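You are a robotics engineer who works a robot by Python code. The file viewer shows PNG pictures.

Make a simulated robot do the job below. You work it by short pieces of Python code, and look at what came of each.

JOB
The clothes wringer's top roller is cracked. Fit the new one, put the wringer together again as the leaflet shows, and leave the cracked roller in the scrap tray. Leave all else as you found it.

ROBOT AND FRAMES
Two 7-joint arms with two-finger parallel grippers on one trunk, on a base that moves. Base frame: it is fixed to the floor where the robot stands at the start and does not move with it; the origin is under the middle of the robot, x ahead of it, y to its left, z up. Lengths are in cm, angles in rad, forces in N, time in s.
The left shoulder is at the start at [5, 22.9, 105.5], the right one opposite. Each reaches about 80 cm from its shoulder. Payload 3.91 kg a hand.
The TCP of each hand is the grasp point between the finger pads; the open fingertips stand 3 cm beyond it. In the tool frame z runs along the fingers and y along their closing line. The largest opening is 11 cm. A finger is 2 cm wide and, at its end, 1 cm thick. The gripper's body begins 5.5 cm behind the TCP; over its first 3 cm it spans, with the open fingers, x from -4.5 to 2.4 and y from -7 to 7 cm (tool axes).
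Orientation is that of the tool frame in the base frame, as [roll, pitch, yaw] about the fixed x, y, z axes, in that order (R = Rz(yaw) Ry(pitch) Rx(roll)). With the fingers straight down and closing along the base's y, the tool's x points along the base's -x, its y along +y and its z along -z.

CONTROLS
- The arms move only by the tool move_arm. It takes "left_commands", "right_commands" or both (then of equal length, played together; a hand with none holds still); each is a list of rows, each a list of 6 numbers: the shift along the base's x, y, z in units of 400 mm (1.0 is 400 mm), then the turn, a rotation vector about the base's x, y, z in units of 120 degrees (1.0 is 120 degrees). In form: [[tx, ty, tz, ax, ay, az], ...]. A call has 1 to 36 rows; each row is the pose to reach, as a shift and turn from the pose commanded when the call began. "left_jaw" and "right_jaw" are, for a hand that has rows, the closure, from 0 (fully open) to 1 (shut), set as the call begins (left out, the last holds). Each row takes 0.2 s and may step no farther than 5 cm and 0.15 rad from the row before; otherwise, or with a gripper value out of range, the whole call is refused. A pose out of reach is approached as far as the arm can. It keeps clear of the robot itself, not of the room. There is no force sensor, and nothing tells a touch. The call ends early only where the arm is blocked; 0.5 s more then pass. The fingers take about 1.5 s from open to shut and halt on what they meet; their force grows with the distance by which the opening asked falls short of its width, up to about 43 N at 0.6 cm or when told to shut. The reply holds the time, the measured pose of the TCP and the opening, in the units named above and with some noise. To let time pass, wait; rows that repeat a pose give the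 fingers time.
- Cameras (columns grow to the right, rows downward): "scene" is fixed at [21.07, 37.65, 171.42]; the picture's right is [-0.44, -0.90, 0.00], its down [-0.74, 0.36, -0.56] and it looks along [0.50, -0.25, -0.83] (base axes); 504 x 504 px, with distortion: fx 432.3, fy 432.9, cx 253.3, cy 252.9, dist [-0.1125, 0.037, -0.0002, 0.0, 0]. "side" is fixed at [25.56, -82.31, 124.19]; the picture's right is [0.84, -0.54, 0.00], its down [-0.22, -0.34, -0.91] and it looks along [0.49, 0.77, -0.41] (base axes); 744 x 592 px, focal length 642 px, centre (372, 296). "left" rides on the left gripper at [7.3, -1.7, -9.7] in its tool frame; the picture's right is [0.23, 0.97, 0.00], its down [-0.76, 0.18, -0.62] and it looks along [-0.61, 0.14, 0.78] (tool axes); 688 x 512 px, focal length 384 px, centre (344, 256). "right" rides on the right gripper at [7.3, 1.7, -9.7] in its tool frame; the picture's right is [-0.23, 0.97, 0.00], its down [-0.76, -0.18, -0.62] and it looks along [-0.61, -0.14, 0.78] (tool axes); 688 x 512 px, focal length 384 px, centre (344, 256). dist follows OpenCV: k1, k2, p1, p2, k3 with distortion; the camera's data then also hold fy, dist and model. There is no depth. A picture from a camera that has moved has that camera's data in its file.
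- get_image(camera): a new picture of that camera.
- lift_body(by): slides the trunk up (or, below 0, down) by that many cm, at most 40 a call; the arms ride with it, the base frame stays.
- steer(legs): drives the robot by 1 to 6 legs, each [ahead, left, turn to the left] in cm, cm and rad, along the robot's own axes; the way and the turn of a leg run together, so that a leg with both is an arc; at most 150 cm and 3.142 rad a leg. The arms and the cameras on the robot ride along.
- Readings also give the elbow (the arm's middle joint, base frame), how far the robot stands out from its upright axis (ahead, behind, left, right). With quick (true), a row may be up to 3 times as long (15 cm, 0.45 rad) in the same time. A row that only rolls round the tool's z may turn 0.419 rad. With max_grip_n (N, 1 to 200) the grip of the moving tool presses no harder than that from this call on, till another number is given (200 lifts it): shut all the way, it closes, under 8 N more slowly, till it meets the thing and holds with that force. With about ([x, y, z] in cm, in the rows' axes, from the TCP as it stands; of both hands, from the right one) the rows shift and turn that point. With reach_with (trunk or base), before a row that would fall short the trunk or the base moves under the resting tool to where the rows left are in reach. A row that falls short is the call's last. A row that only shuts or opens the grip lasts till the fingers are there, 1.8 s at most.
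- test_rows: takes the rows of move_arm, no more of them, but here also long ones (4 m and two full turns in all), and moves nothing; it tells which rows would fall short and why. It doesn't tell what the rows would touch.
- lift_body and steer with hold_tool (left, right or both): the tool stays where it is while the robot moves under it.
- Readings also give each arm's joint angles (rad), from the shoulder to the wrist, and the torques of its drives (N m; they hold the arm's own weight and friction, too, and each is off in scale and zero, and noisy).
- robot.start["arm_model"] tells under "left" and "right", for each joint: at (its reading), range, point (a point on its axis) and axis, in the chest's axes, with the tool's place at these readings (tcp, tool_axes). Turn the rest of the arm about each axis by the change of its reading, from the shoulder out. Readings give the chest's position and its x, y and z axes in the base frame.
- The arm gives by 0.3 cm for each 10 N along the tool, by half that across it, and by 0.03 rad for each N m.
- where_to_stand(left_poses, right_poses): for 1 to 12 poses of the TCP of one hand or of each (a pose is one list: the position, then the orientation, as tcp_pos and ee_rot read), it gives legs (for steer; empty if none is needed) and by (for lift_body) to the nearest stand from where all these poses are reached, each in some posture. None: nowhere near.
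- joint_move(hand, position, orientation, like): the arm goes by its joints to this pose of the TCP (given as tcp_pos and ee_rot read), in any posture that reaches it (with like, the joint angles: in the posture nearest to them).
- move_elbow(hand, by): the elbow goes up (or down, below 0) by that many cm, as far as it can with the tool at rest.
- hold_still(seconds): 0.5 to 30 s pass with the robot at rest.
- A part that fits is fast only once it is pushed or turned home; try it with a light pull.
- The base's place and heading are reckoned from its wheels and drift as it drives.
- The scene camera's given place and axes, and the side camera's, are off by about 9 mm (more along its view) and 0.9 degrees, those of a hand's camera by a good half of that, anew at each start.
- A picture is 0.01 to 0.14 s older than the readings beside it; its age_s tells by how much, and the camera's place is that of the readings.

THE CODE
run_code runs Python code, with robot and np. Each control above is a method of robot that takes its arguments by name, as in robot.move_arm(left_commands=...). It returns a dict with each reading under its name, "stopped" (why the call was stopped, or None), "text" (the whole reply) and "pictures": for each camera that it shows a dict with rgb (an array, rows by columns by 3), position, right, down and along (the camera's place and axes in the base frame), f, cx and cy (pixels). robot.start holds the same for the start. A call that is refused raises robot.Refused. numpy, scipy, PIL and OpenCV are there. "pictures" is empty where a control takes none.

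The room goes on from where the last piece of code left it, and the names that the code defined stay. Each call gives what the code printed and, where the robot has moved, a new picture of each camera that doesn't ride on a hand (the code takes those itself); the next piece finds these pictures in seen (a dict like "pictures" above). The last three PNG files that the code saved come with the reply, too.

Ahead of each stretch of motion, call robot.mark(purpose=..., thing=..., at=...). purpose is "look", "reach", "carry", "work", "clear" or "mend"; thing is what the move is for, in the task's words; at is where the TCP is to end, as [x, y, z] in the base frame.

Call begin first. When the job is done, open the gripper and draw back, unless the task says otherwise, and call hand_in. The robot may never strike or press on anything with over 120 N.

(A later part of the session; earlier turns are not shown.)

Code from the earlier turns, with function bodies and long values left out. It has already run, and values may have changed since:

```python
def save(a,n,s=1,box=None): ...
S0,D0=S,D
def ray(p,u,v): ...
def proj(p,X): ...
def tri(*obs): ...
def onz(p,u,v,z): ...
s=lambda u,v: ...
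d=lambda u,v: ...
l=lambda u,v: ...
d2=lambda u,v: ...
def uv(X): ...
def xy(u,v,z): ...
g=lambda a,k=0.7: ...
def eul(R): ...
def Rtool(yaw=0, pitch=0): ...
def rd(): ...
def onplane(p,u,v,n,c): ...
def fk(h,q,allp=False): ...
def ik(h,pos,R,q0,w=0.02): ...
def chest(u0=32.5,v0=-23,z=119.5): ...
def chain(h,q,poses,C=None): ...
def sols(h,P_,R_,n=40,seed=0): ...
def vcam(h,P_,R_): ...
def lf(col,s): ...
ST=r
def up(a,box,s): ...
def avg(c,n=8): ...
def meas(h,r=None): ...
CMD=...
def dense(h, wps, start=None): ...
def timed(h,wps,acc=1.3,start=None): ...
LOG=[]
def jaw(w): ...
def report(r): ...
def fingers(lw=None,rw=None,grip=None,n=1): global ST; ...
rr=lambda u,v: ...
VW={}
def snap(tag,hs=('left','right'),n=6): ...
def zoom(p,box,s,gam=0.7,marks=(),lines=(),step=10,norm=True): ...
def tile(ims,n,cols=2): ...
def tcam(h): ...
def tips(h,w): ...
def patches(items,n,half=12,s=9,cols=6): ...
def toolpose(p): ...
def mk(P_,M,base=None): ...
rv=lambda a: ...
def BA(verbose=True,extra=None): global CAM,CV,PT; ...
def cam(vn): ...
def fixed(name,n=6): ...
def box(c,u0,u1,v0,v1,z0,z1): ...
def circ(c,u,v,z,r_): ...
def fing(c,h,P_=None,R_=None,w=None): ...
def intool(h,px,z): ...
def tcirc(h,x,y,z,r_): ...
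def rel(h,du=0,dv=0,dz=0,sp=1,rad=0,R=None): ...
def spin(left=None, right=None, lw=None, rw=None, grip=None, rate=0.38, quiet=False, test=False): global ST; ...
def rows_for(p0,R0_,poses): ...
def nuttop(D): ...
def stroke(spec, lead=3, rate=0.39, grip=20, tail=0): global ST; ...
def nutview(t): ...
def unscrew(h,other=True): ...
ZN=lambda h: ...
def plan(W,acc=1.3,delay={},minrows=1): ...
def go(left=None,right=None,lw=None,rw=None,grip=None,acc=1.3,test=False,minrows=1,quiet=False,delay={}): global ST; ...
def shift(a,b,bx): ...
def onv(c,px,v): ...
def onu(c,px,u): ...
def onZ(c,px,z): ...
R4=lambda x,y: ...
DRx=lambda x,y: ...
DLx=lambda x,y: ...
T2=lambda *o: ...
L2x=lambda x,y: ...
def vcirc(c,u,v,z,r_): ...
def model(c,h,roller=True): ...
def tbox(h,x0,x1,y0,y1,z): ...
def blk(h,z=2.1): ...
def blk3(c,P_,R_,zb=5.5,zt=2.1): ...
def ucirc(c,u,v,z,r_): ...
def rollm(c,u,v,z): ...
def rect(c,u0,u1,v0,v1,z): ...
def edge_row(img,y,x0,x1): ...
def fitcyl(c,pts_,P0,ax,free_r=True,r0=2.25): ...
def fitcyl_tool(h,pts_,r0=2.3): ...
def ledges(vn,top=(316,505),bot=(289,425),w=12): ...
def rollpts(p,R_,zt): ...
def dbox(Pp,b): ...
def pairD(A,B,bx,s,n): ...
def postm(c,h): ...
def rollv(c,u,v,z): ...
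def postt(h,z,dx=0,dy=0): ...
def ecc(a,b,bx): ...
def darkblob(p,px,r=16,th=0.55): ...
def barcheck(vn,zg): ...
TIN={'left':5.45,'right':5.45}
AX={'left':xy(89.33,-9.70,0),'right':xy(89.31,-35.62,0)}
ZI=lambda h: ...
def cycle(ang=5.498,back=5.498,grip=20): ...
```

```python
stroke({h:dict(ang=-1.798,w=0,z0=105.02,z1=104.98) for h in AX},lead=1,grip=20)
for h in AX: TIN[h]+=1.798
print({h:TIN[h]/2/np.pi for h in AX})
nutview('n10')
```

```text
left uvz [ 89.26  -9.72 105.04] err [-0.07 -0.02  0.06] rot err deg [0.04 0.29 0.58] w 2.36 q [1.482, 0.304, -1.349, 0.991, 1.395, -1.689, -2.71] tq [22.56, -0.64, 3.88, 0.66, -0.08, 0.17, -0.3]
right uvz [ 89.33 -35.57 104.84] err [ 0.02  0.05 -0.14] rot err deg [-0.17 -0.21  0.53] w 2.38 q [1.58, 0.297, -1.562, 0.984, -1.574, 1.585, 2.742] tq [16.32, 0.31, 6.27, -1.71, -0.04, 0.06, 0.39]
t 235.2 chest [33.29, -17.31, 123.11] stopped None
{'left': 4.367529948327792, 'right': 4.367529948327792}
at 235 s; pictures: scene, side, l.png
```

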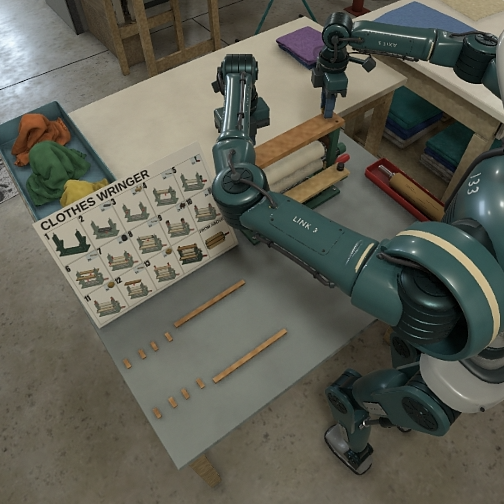

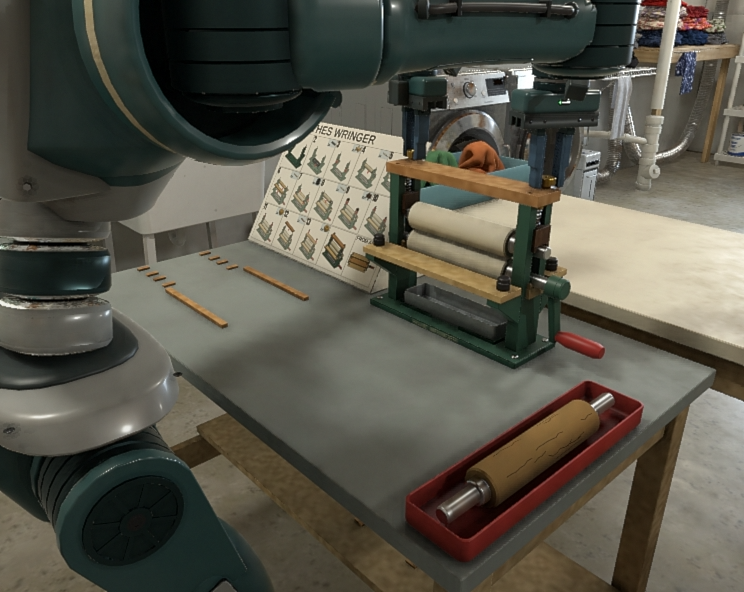

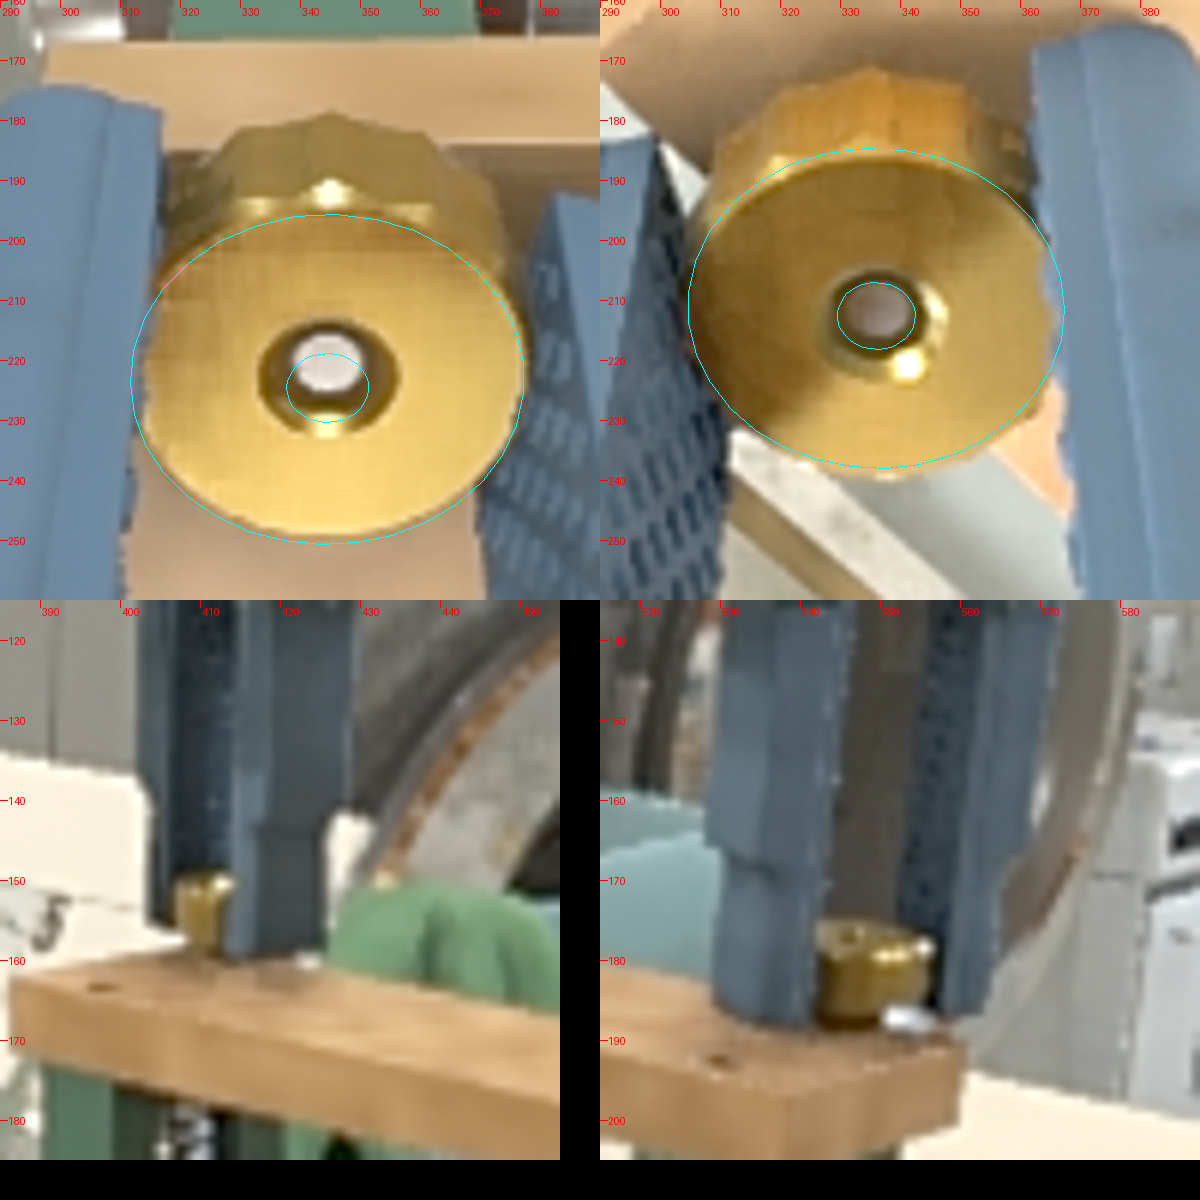

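```python
for r,c in LOG:
    try:
        print(r['time'], r['left_joint angles'][6], r['left_joint torques'][6], r['left_width'],'|', r['right_joint angles'][6], r['right_joint torques'][6], r['right_width'])
    except Exception as e: print(e); break
D=fixed('side')
tile([zoom(D0,(395,135,435,175),14),zoom(D0,(525,160,565,200),14),zoom(D,(395,135,435,175),14),zoom(D,(525,160,565,200),14)],'cmp.png')
print(list(VW.keys()))
```

```text
15.7 0.668 0.04 4.54 | -2.501 0.01 4.53
17.0 0.677 0.05 3.59 | -2.463 0.04 3.64
18.1 0.677 0.0 2.57 | -2.459 0.06 2.55
19.3 0.677 0.03 2.58 | -2.463 0.03 2.58
20.2 0.679 -0.03 2.57 | -2.457 0.0 3.69
24.0 2.773 0.08 2.37 | 2.496 -0.07 3.69
26.0 2.77 0.01 2.34 | 2.494 -0.03 2.45
26.8 2.777 -0.04 3.65 | 2.492 -0.05 2.4
30.6 -2.733 -0.02 3.65 | -2.714 -0.03 2.34
32.4 -2.723 0.05 2.36 | -2.71 0.06 2.34
37.6 2.744 -0.01 2.36 | 2.758 0.0 3.57
42.9 -2.728 0.07 3.57 | -2.709 0.07 2.31
48.3 2.723 0.05 2.35 | 2.777 -0.02 3.62
53.6 -2.728 0.04 3.63 | -2.704 -0.08 2.33
59.1 2.735 0.02 2.33 | 2.773 -0.02 3.64
64.7 -2.716 0.04 3.63 | -2.707 0.08 2.34
69.1 2.733 -0.01 2.34 | 2.787 -0.03 3.55
75.1 -2.723 0.05 3.63 | -2.712 -0.02 2.36
79.0 0.663 0.05 2.34 | -2.712 0.05 2.36
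82.7 1.326 0.01 2.34 | -1.627 0.06 2.36
83.5 1.326 0.03 4.06 | -1.627 -0.04 4.05
88.1 -0.744 0.02 8.04 | -1.958 0.04 4.05
89.3 -0.742 0.04 5.53 | -1.957 0.02 4.05
90.7 -0.749 0.01 5.53 | -1.957 -0.04 4.05
95.9 0.782 0.01 5.53 | -2.391 -0.04 4.84
96.4 0.782 0.04 7.25 | -2.389 0.09 4.84
99.8 0.752 0.02 7.25 | -2.389 -0.02 4.84
101.7 0.745 0.03 4.24 | -2.377 0.04 4.34
103.8 0.744 0.01 3.43 | -2.382 -0.02 3.43
106.6 0.752 -0.02 3.43 | -2.386 0.12 3.43
110.9 1.216 0.03 3.43 | -1.84 0.0 3.43
111.4 1.216 0.0 5.03 | -1.838 0.02 5.04
116.1 0.187 -0.01 6.63 | -0.773 -0.07 6.61
118.0 0.18 0.04 6.63 | -0.761 0.08 4.52
119.1 0.183 -0.11 4.53 | -0.763 0.03 4.52
122.3 0.194 -0.06 4.53 | -0.75 0.04 4.52
127.9 -0.733 -0.01 4.53 | -2.215 0.09 4.52
129.4 -0.735 0.03 4.53 | -2.206 0.01 4.52
130.0 -0.735 0.0 4.53 | -2.208 0.1 5.44
133.2 -0.733 -0.02 4.53 | -1.808 0.01 5.44
135.7 -0.775 -0.26 4.53 | -1.616 -0.01 5.44
136.6 -0.766 -0.07 4.53 | -1.616 -0.02 5.44
138.0 -0.773 -0.02 5.82 | -1.616 0.0 5.44
143.6 1.197 -0.02 5.25 | -1.868 -0.01 5.22
146.0 1.203 0.02 3.46 | -1.868 -0.03 3.44
149.9 0.75 0.04 3.46 | -2.384 -0.05 3.44
150.8 0.742 -0.03 3.46 | -2.382 -0.03 3.44
152.0 0.749 -0.02 3.46 | -2.379 -0.05 3.44
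154.1 0.742 0.01 3.46 | -2.381 -0.02 3.44
154.7 0.737 -0.01 3.46 | -2.381 -0.03 3.44
155.2 0.735 0.01 4.35 | -2.381 0.03 4.33
156.8 0.747 0.03 4.35 | -2.384 -0.03 4.33
160.5 0.77 0.05 7.23 | -1.677 -0.03 4.03
162.2 0.766 0.02 5.53 | -1.682 -0.01 3.21
163.2 0.766 -0.02 5.53 | -1.682 0.04 2.34
168.6 -0.742 0.03 5.53 | -2.508 0.02 2.34
170.3 -0.728 -0.01 5.53 | -2.508 -0.01 2.34
171.4 -0.737 -0.01 5.53 | -2.508 -0.01 2.34
172.8 -0.738 -0.01 5.53 | -2.508 -0.06 2.34
173.6 -0.742 -0.01 7.05 | -2.508 0.06 2.34
178.0 1.319 -0.04 7.05 | -2.716 0.03 2.34
179.5 1.326 -0.03 3.25 | -2.71 0.13 2.34
181.1 1.328 0.01 2.36 | -2.71 0.0 2.34
186.4 2.714 -0.03 2.36 | -2.707 0.09 2.34
188.6 2.73 0.01 2.35 | -2.705 0.05 2.34
192.5 -2.714 -0.03 2.33 | 2.747 0.06 2.34
197.2 2.775 -0.05 3.64 | -2.752 0.04 3.54
202.4 -2.717 -0.08 2.35 | 2.747 0.05 2.33
207.2 2.773 -0.03 3.62 | -2.747 0.03 3.66
212.6 -2.721 -0.02 2.37 | 2.752 0.15 2.36
217.3 2.773 -0.06 3.65 | -2.752 0.0 3.64
223.2 -2.712 0.05 2.35 | 2.749 0.0 2.35
228.3 2.779 -0.04 3.64 | -2.756 0.05 3.63
233.2 -0.925 -0.05 2.33 | 0.948 0.07 2.31
235.2 -2.71 -0.3 2.36 | 2.742 0.39 2.38
['aL', 'aR', '0L', '0R', '1L', '1R', '2L', '2R', 'S', 'D', 'bL', 'bR', 'cL', 'cR', 'dL', 'dR', 'eL', 'eR', 'fL', 'fR', 'gL', 'gR', 'hL', 'hR', 'iL', 'iR', 'jL', 'jR', 'kL', 'kR', 'lL', 'lR', 'mL', 'mR', 'nL', 'nR', 'oL', 'oR', 'pL', 'pR', 'qL', 'qR', 'rL', 'sL', 'tL', 'uL', 'uR', 'vL', 'wL', 'wR', 'xL', 'xR', 'yL', 'yR', 'zL', 'zR', 'AL', 'AR', 'BL', 'BR', 'CL', 'CR', 'EL', 'ER', 'FL', 'FR', 'GL', 'GR', 'HL', 'HR', 'IR', 'JL', 'JR', 'KL', 'KR', 'LL', 'LR', 'ML', 'MR', 'NL', 'NR', 'OL', 'OR', 'PL', 'PR', 'QL', 'QR', 'RL', 'RR', 'SL', 'SR', 'TL', 'TR', 'UL', 'UR', 'VR', 'WL', 'WR', 'XL', 'XR', 'YL', 'YR', 'ZL', 'ZR', 'a1L', 'a1R', 'a2L', 'a2R', 'a3L', 'a4L', 'a4R',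 'a5L', 'a5R', 'a6L', 'a6R', 'a7L', 'a7R', 'a8L', 'a8R', 'n9L', 'n9R', 'n10L', 'n10R']
at 235 s; pictures: cmp.png
```

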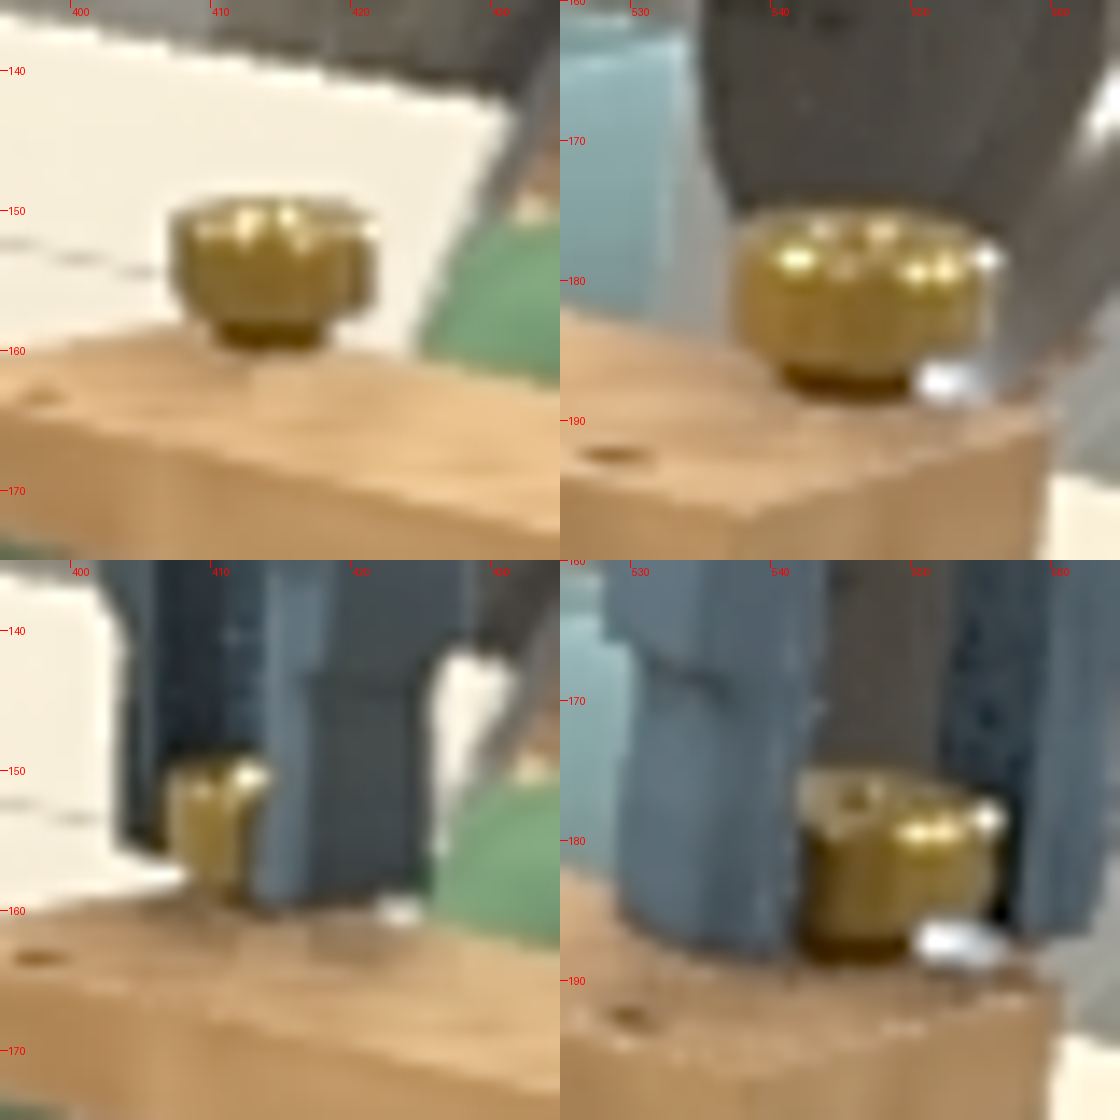

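```python
stroke({h:dict(ang=-0.17,w=0,z0=104.98,z1=104.98) for h in AX},lead=0,grip=20)
for h in AX: TIN[h]+=0.17
snap('n11')
tile([zoom(VW[t+'L'],(300,165,390,255),5) for t in ('n10','n11')]+[zoom(VW[t+'R'],(290,160,380,250),5) for t in ('n10','n11')],'l.png')
```

```text
left uvz [ 89.43  -9.77 104.96] err [ 0.1  -0.07 -0.02] rot err deg [-0.28  0.31  0.01] w 2.39 q [1.482, 0.304, -1.349, 0.988, 1.396, -1.686, -2.896] tq [24.29, 0.77, 4.27, 0.06, -0.34, -0.04, -0.17]
right uvz [ 89.31 -35.59 104.87] err [-0.    0.03 -0.11] rot err deg [-0.17 -0.13  0.36] w 2.46 q [1.58, 0.297, -1.562, 0.984, -1.574, 1.587, 2.913] tq [15.09, 0.19, 5.92, -1.23, -0.24, -0.03, 0.15]
t 236.6 chest [33.28, -17.32, 123.11] stopped None
at 237 s; pictures: scene, side, l.png
```

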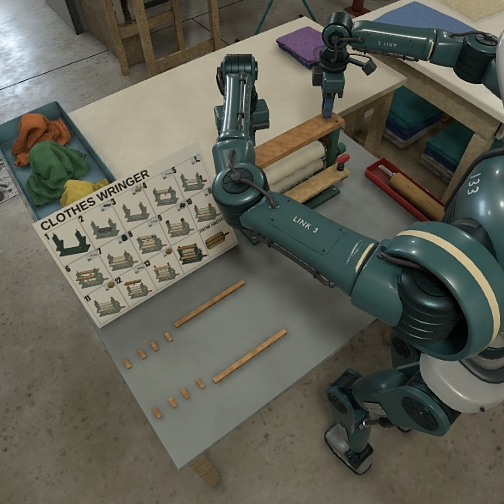

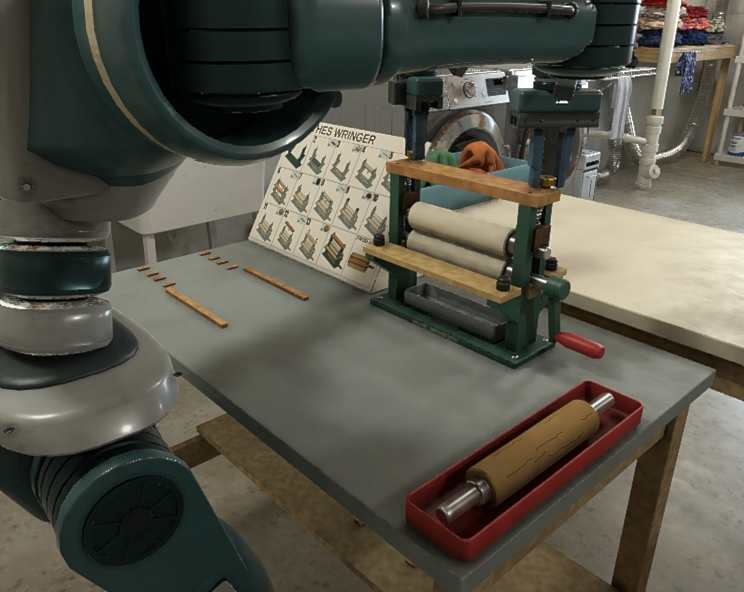

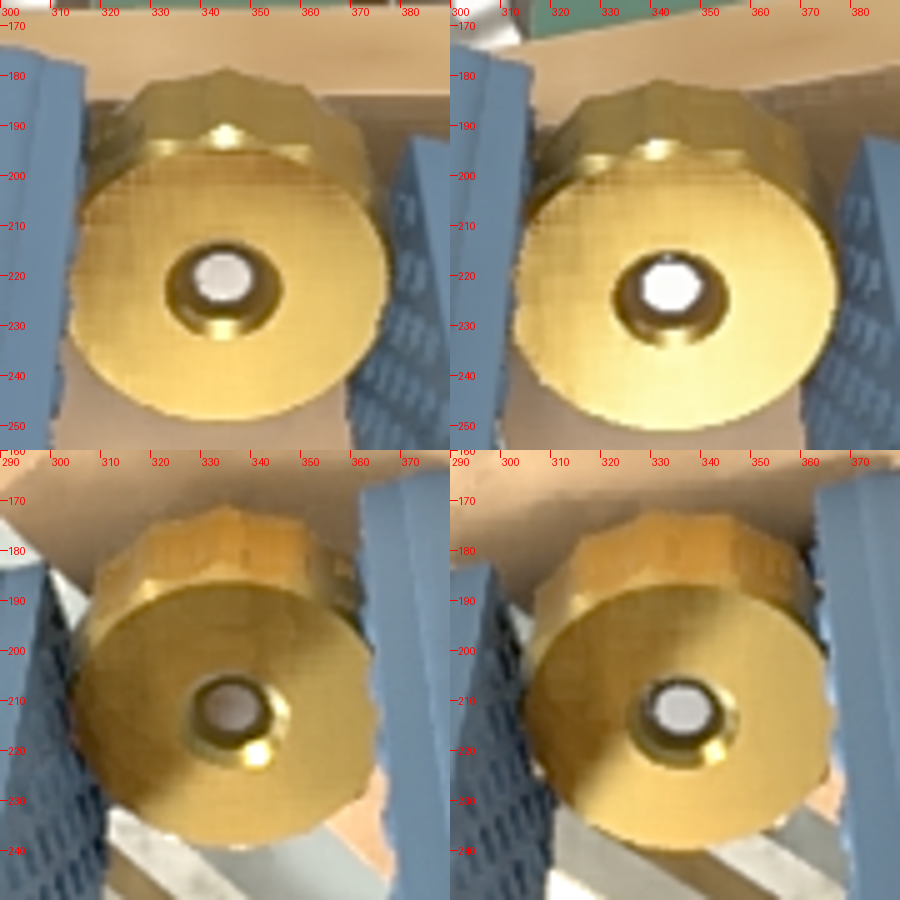

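```python
def turned(h,deg): return rv(np.array([0,0,np.radians(deg)]))@CMD[h][1]
WL=[(AX['left']+[0,0,110.5],turned('left',12),3,2.5),(xy(70,-6,112),turned('left',60),4,0)]
WR=[(AX['right']+[0,0,110.5],turned('right',12),3,2.5),(xy(70,-41,112),turned('right',50),4,0)]
PS=go(WL,WR,test=True)
for h in PS:
    print(h,[np.round(uv(p),1).tolist() for p,_ in PS[h]])
```

```text
12 rows every row is in reach
left [[89.3, -9.7, 105.5], [89.3, -9.7, 107.1], [89.1, -9.7, 109.3], [87.7, -9.4, 110.5], [85.1, -8.9, 110.8], [82.3, -8.4, 111.0], [79.6, -7.8, 111.3], [76.8, -7.3, 111.5], [74.1, -6.8, 111.7], [71.9, -6.4, 111.9], [70.5, -6.1, 112.0], [70.0, -6.0, 112.0]]
right [[89.3, -35.6, 105.4], [89.3, -35.6, 106.6], [89.3, -35.6, 108.5], [88.5, -35.9, 110.1], [86.0, -36.5, 110.8], [83.0, -37.4, 111.0], [79.9, -38.2, 111.2], [76.9, -39.1, 111.5], [74.0, -39.9, 111.7], [71.8, -40.5, 111.9], [70.5, -40.9, 112.0], [70.0, -41.0, 112.0]]
at 237 s; pictures: scene, side
```

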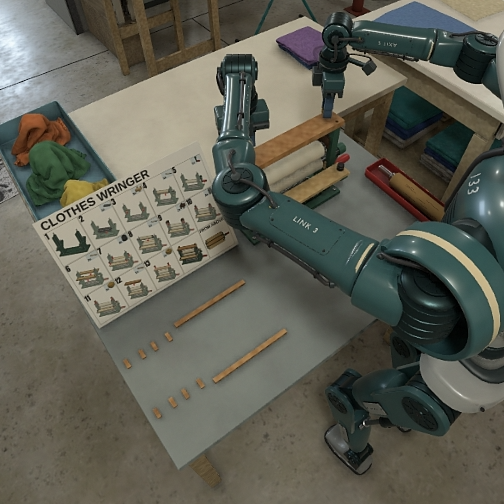

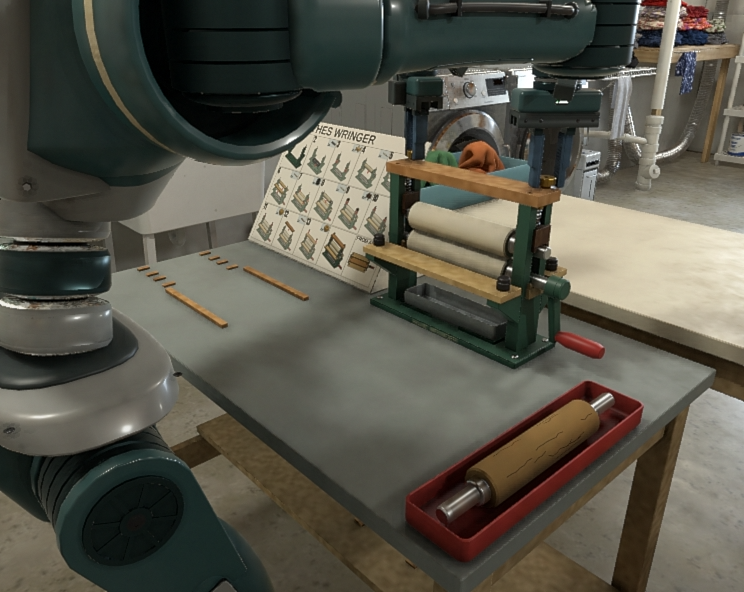

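```python
robot.mark(purpose="clear",thing="clothes wringer (both brass nuts are tight)",at=[float(x) for x in xy(70,-6,112)])
fingers(4.5,4.5)
go(WL,WR)
D=fixed('side'); S=fixed('scene'); snap('fin')
tile([zoom(D0,(355,130,615,380),3),zoom(D,(355,130,615,380),3)],'cmp.png')
tile([zoom(D0,(395,135,435,175),12),zoom(D0,(525,160,565,200),12),zoom(D,(395,135,435,175),12),zoom(D,(525,160,565,200),12)],'cmp2.png')
from PIL import Image
Image.fromarray(np.hstack([VW['finL']['rgb'],VW['finR']['rgb']]).astype(np.uint8)).save('hands.png')
print(nuttop(D),nuttop(D0))
```

```text
left uvz [ 89.41  -9.72 104.95] err [ 0.08 -0.02 -0.03] rot err deg [-0.01  0.07  0.01] w 4.53 q [1.482, 0.305, -1.349, 0.995, 1.393, -1.686, -2.889] tq [23.61, 0.16, 4.21, 1.13, -0.03, 0.1, -0.05]
right uvz [ 89.32 -35.77 104.79] err [ 0.01 -0.15 -0.19] rot err deg [-0.26 -0.06 -0.21] w 4.49 q [1.58, 0.298, -1.562, 0.986, -1.574, 1.585, 2.922] tq [15.08, -0.46, 5.75, -0.61, -0.11, -0.05, 0.01]
t 237.4 chest [33.29, -17.29, 123.11] stopped None
12 rows
left uvz [ 69.94  -5.97 112.05] err [-0.06  0.03  0.05] rot err deg [ 0.06 -0.03 -0.06] w 4.53 q [1.578, 0.791, -1.321, 1.988, 1.681, -1.801, -1.302] tq [17.11, -0.58, 5.01, -0.83, -0.05, -0.05, -0.01]
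right uvz [ 69.91 -40.94 111.87] err [-0.09  0.06 -0.13] rot err deg [ 0.03 -0.15  0.15] w 4.49 q [1.682, 0.838, -1.452, 1.997, -1.419, 1.721, 2.532] tq [10.6, -0.71, 6.81, -1.8, 0.0, 0.11, 0.06]
t 240.3 chest [33.27, -17.23, 123.23] stopped None
[array([34., 34., 38., 50., 63., 69., 66.]), array([ 7.,  6.,  7., 11., 23., 42., 59., 68.])] [array([35., 34., 40., 54., 71., 80., 76.]), array([ 6.,  6.,  7., 12., 26., 46., 63., 69.])]
at 240 s; pictures: scene, side, cmp.png, cmp2.png, hands.png
```

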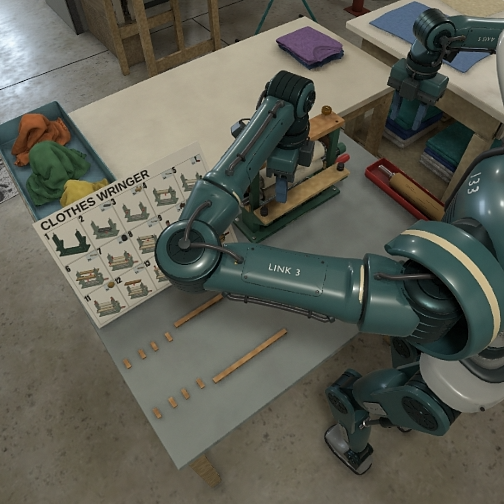

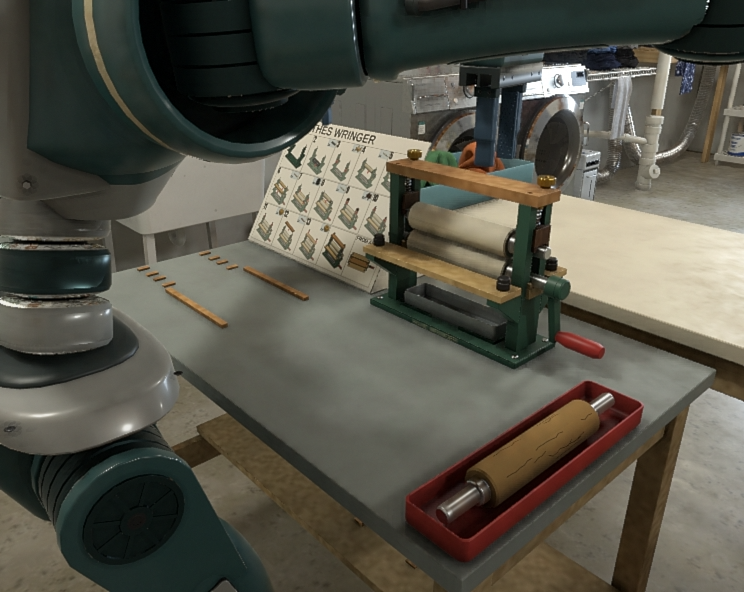

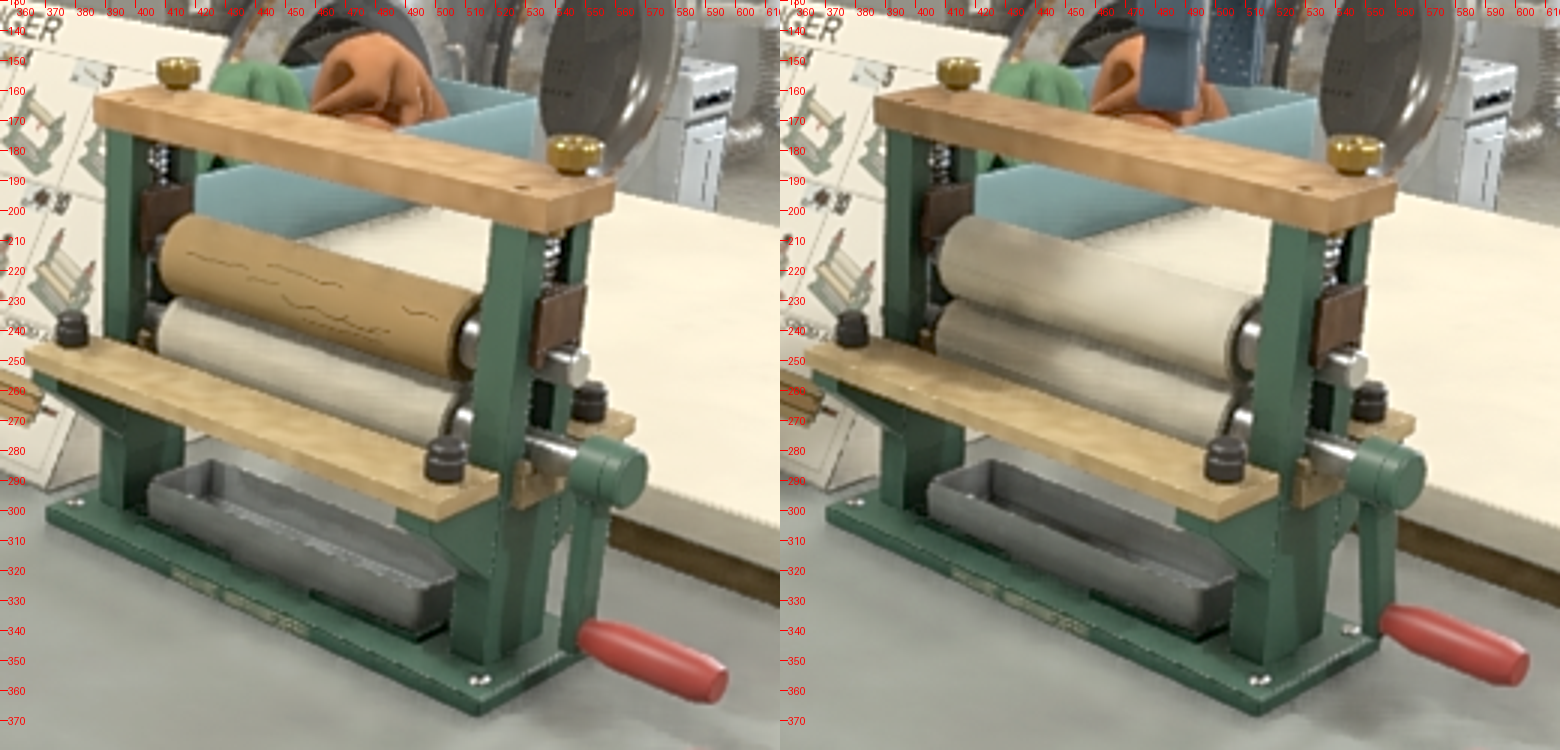

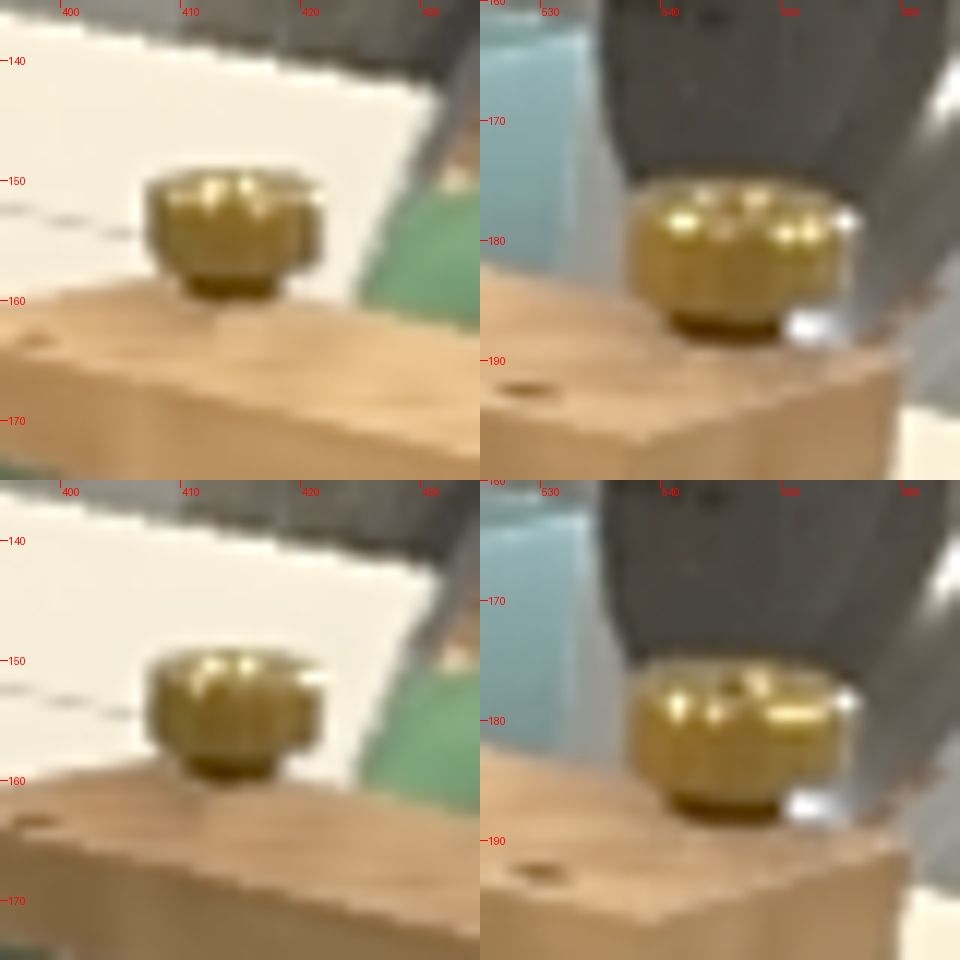

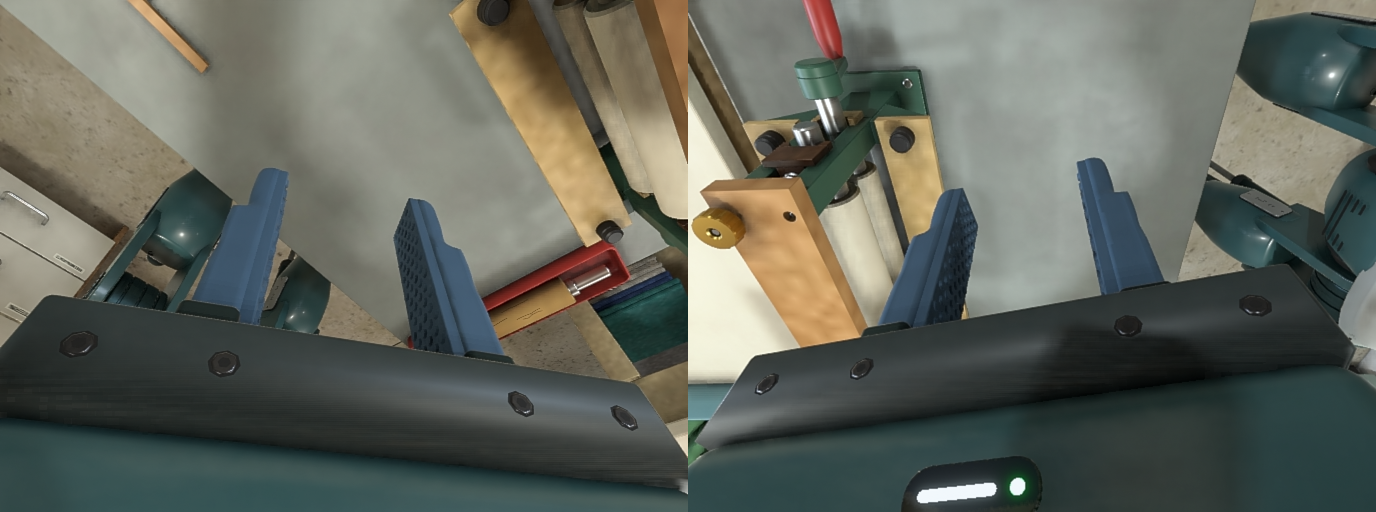

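```python
Image.fromarray(np.hstack([D0['rgb'],D['rgb']]).astype(np.uint8)).save('allside.png')
Image.fromarray(np.hstack([S0['rgb'],S['rgb']]).astype(np.uint8)).resize((1512,756),Image.LANCZOS).save('allscene.png')
```

```text
at 240 s; pictures: allside.png, allscene.png
```

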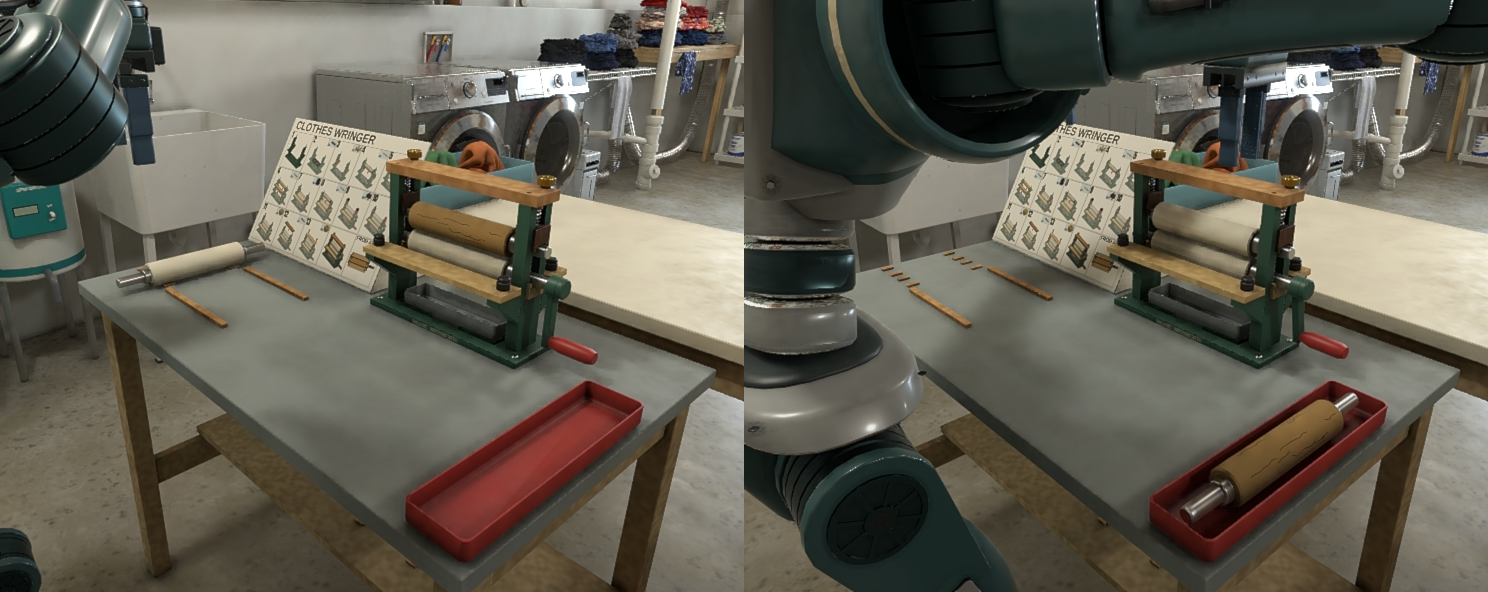

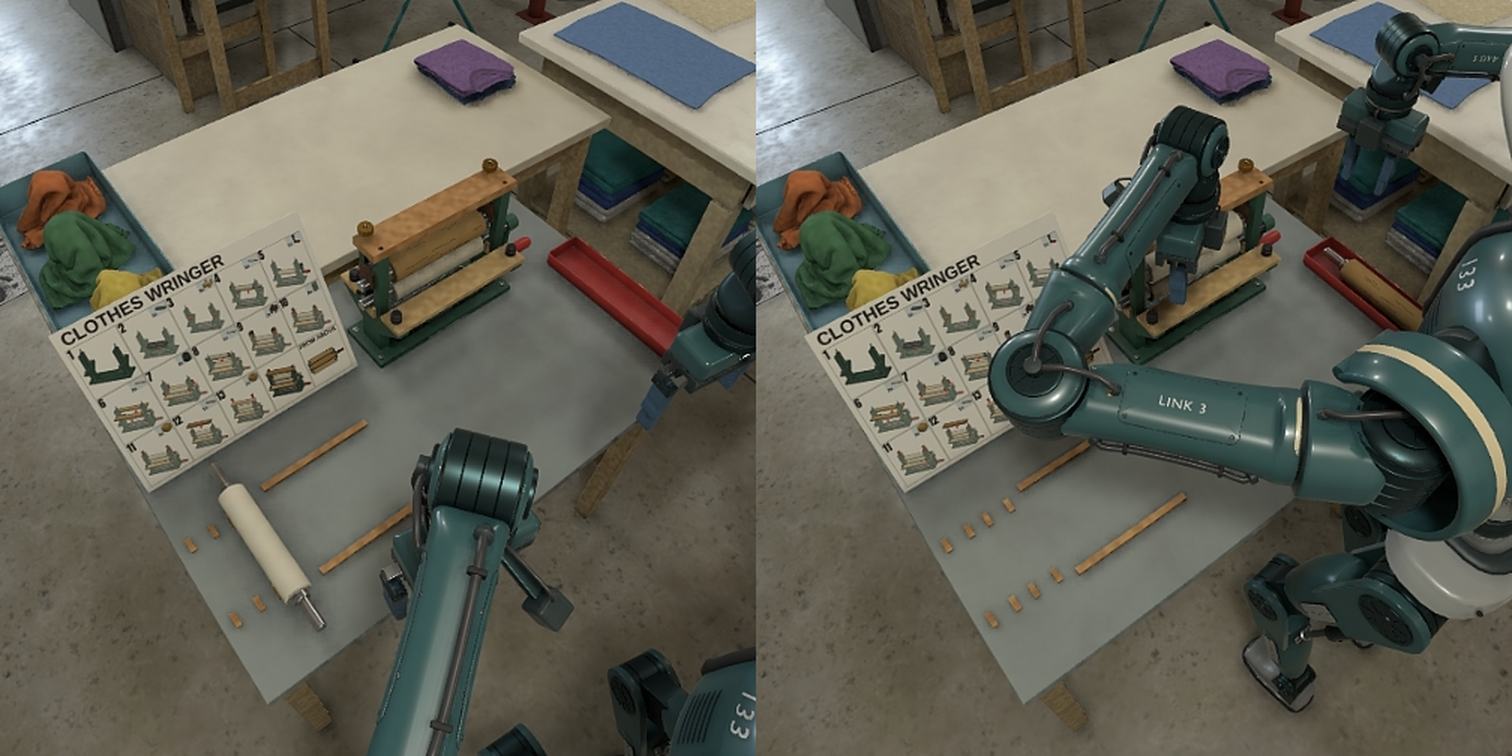

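Request:
hand_in()

```text
Handed in.
```

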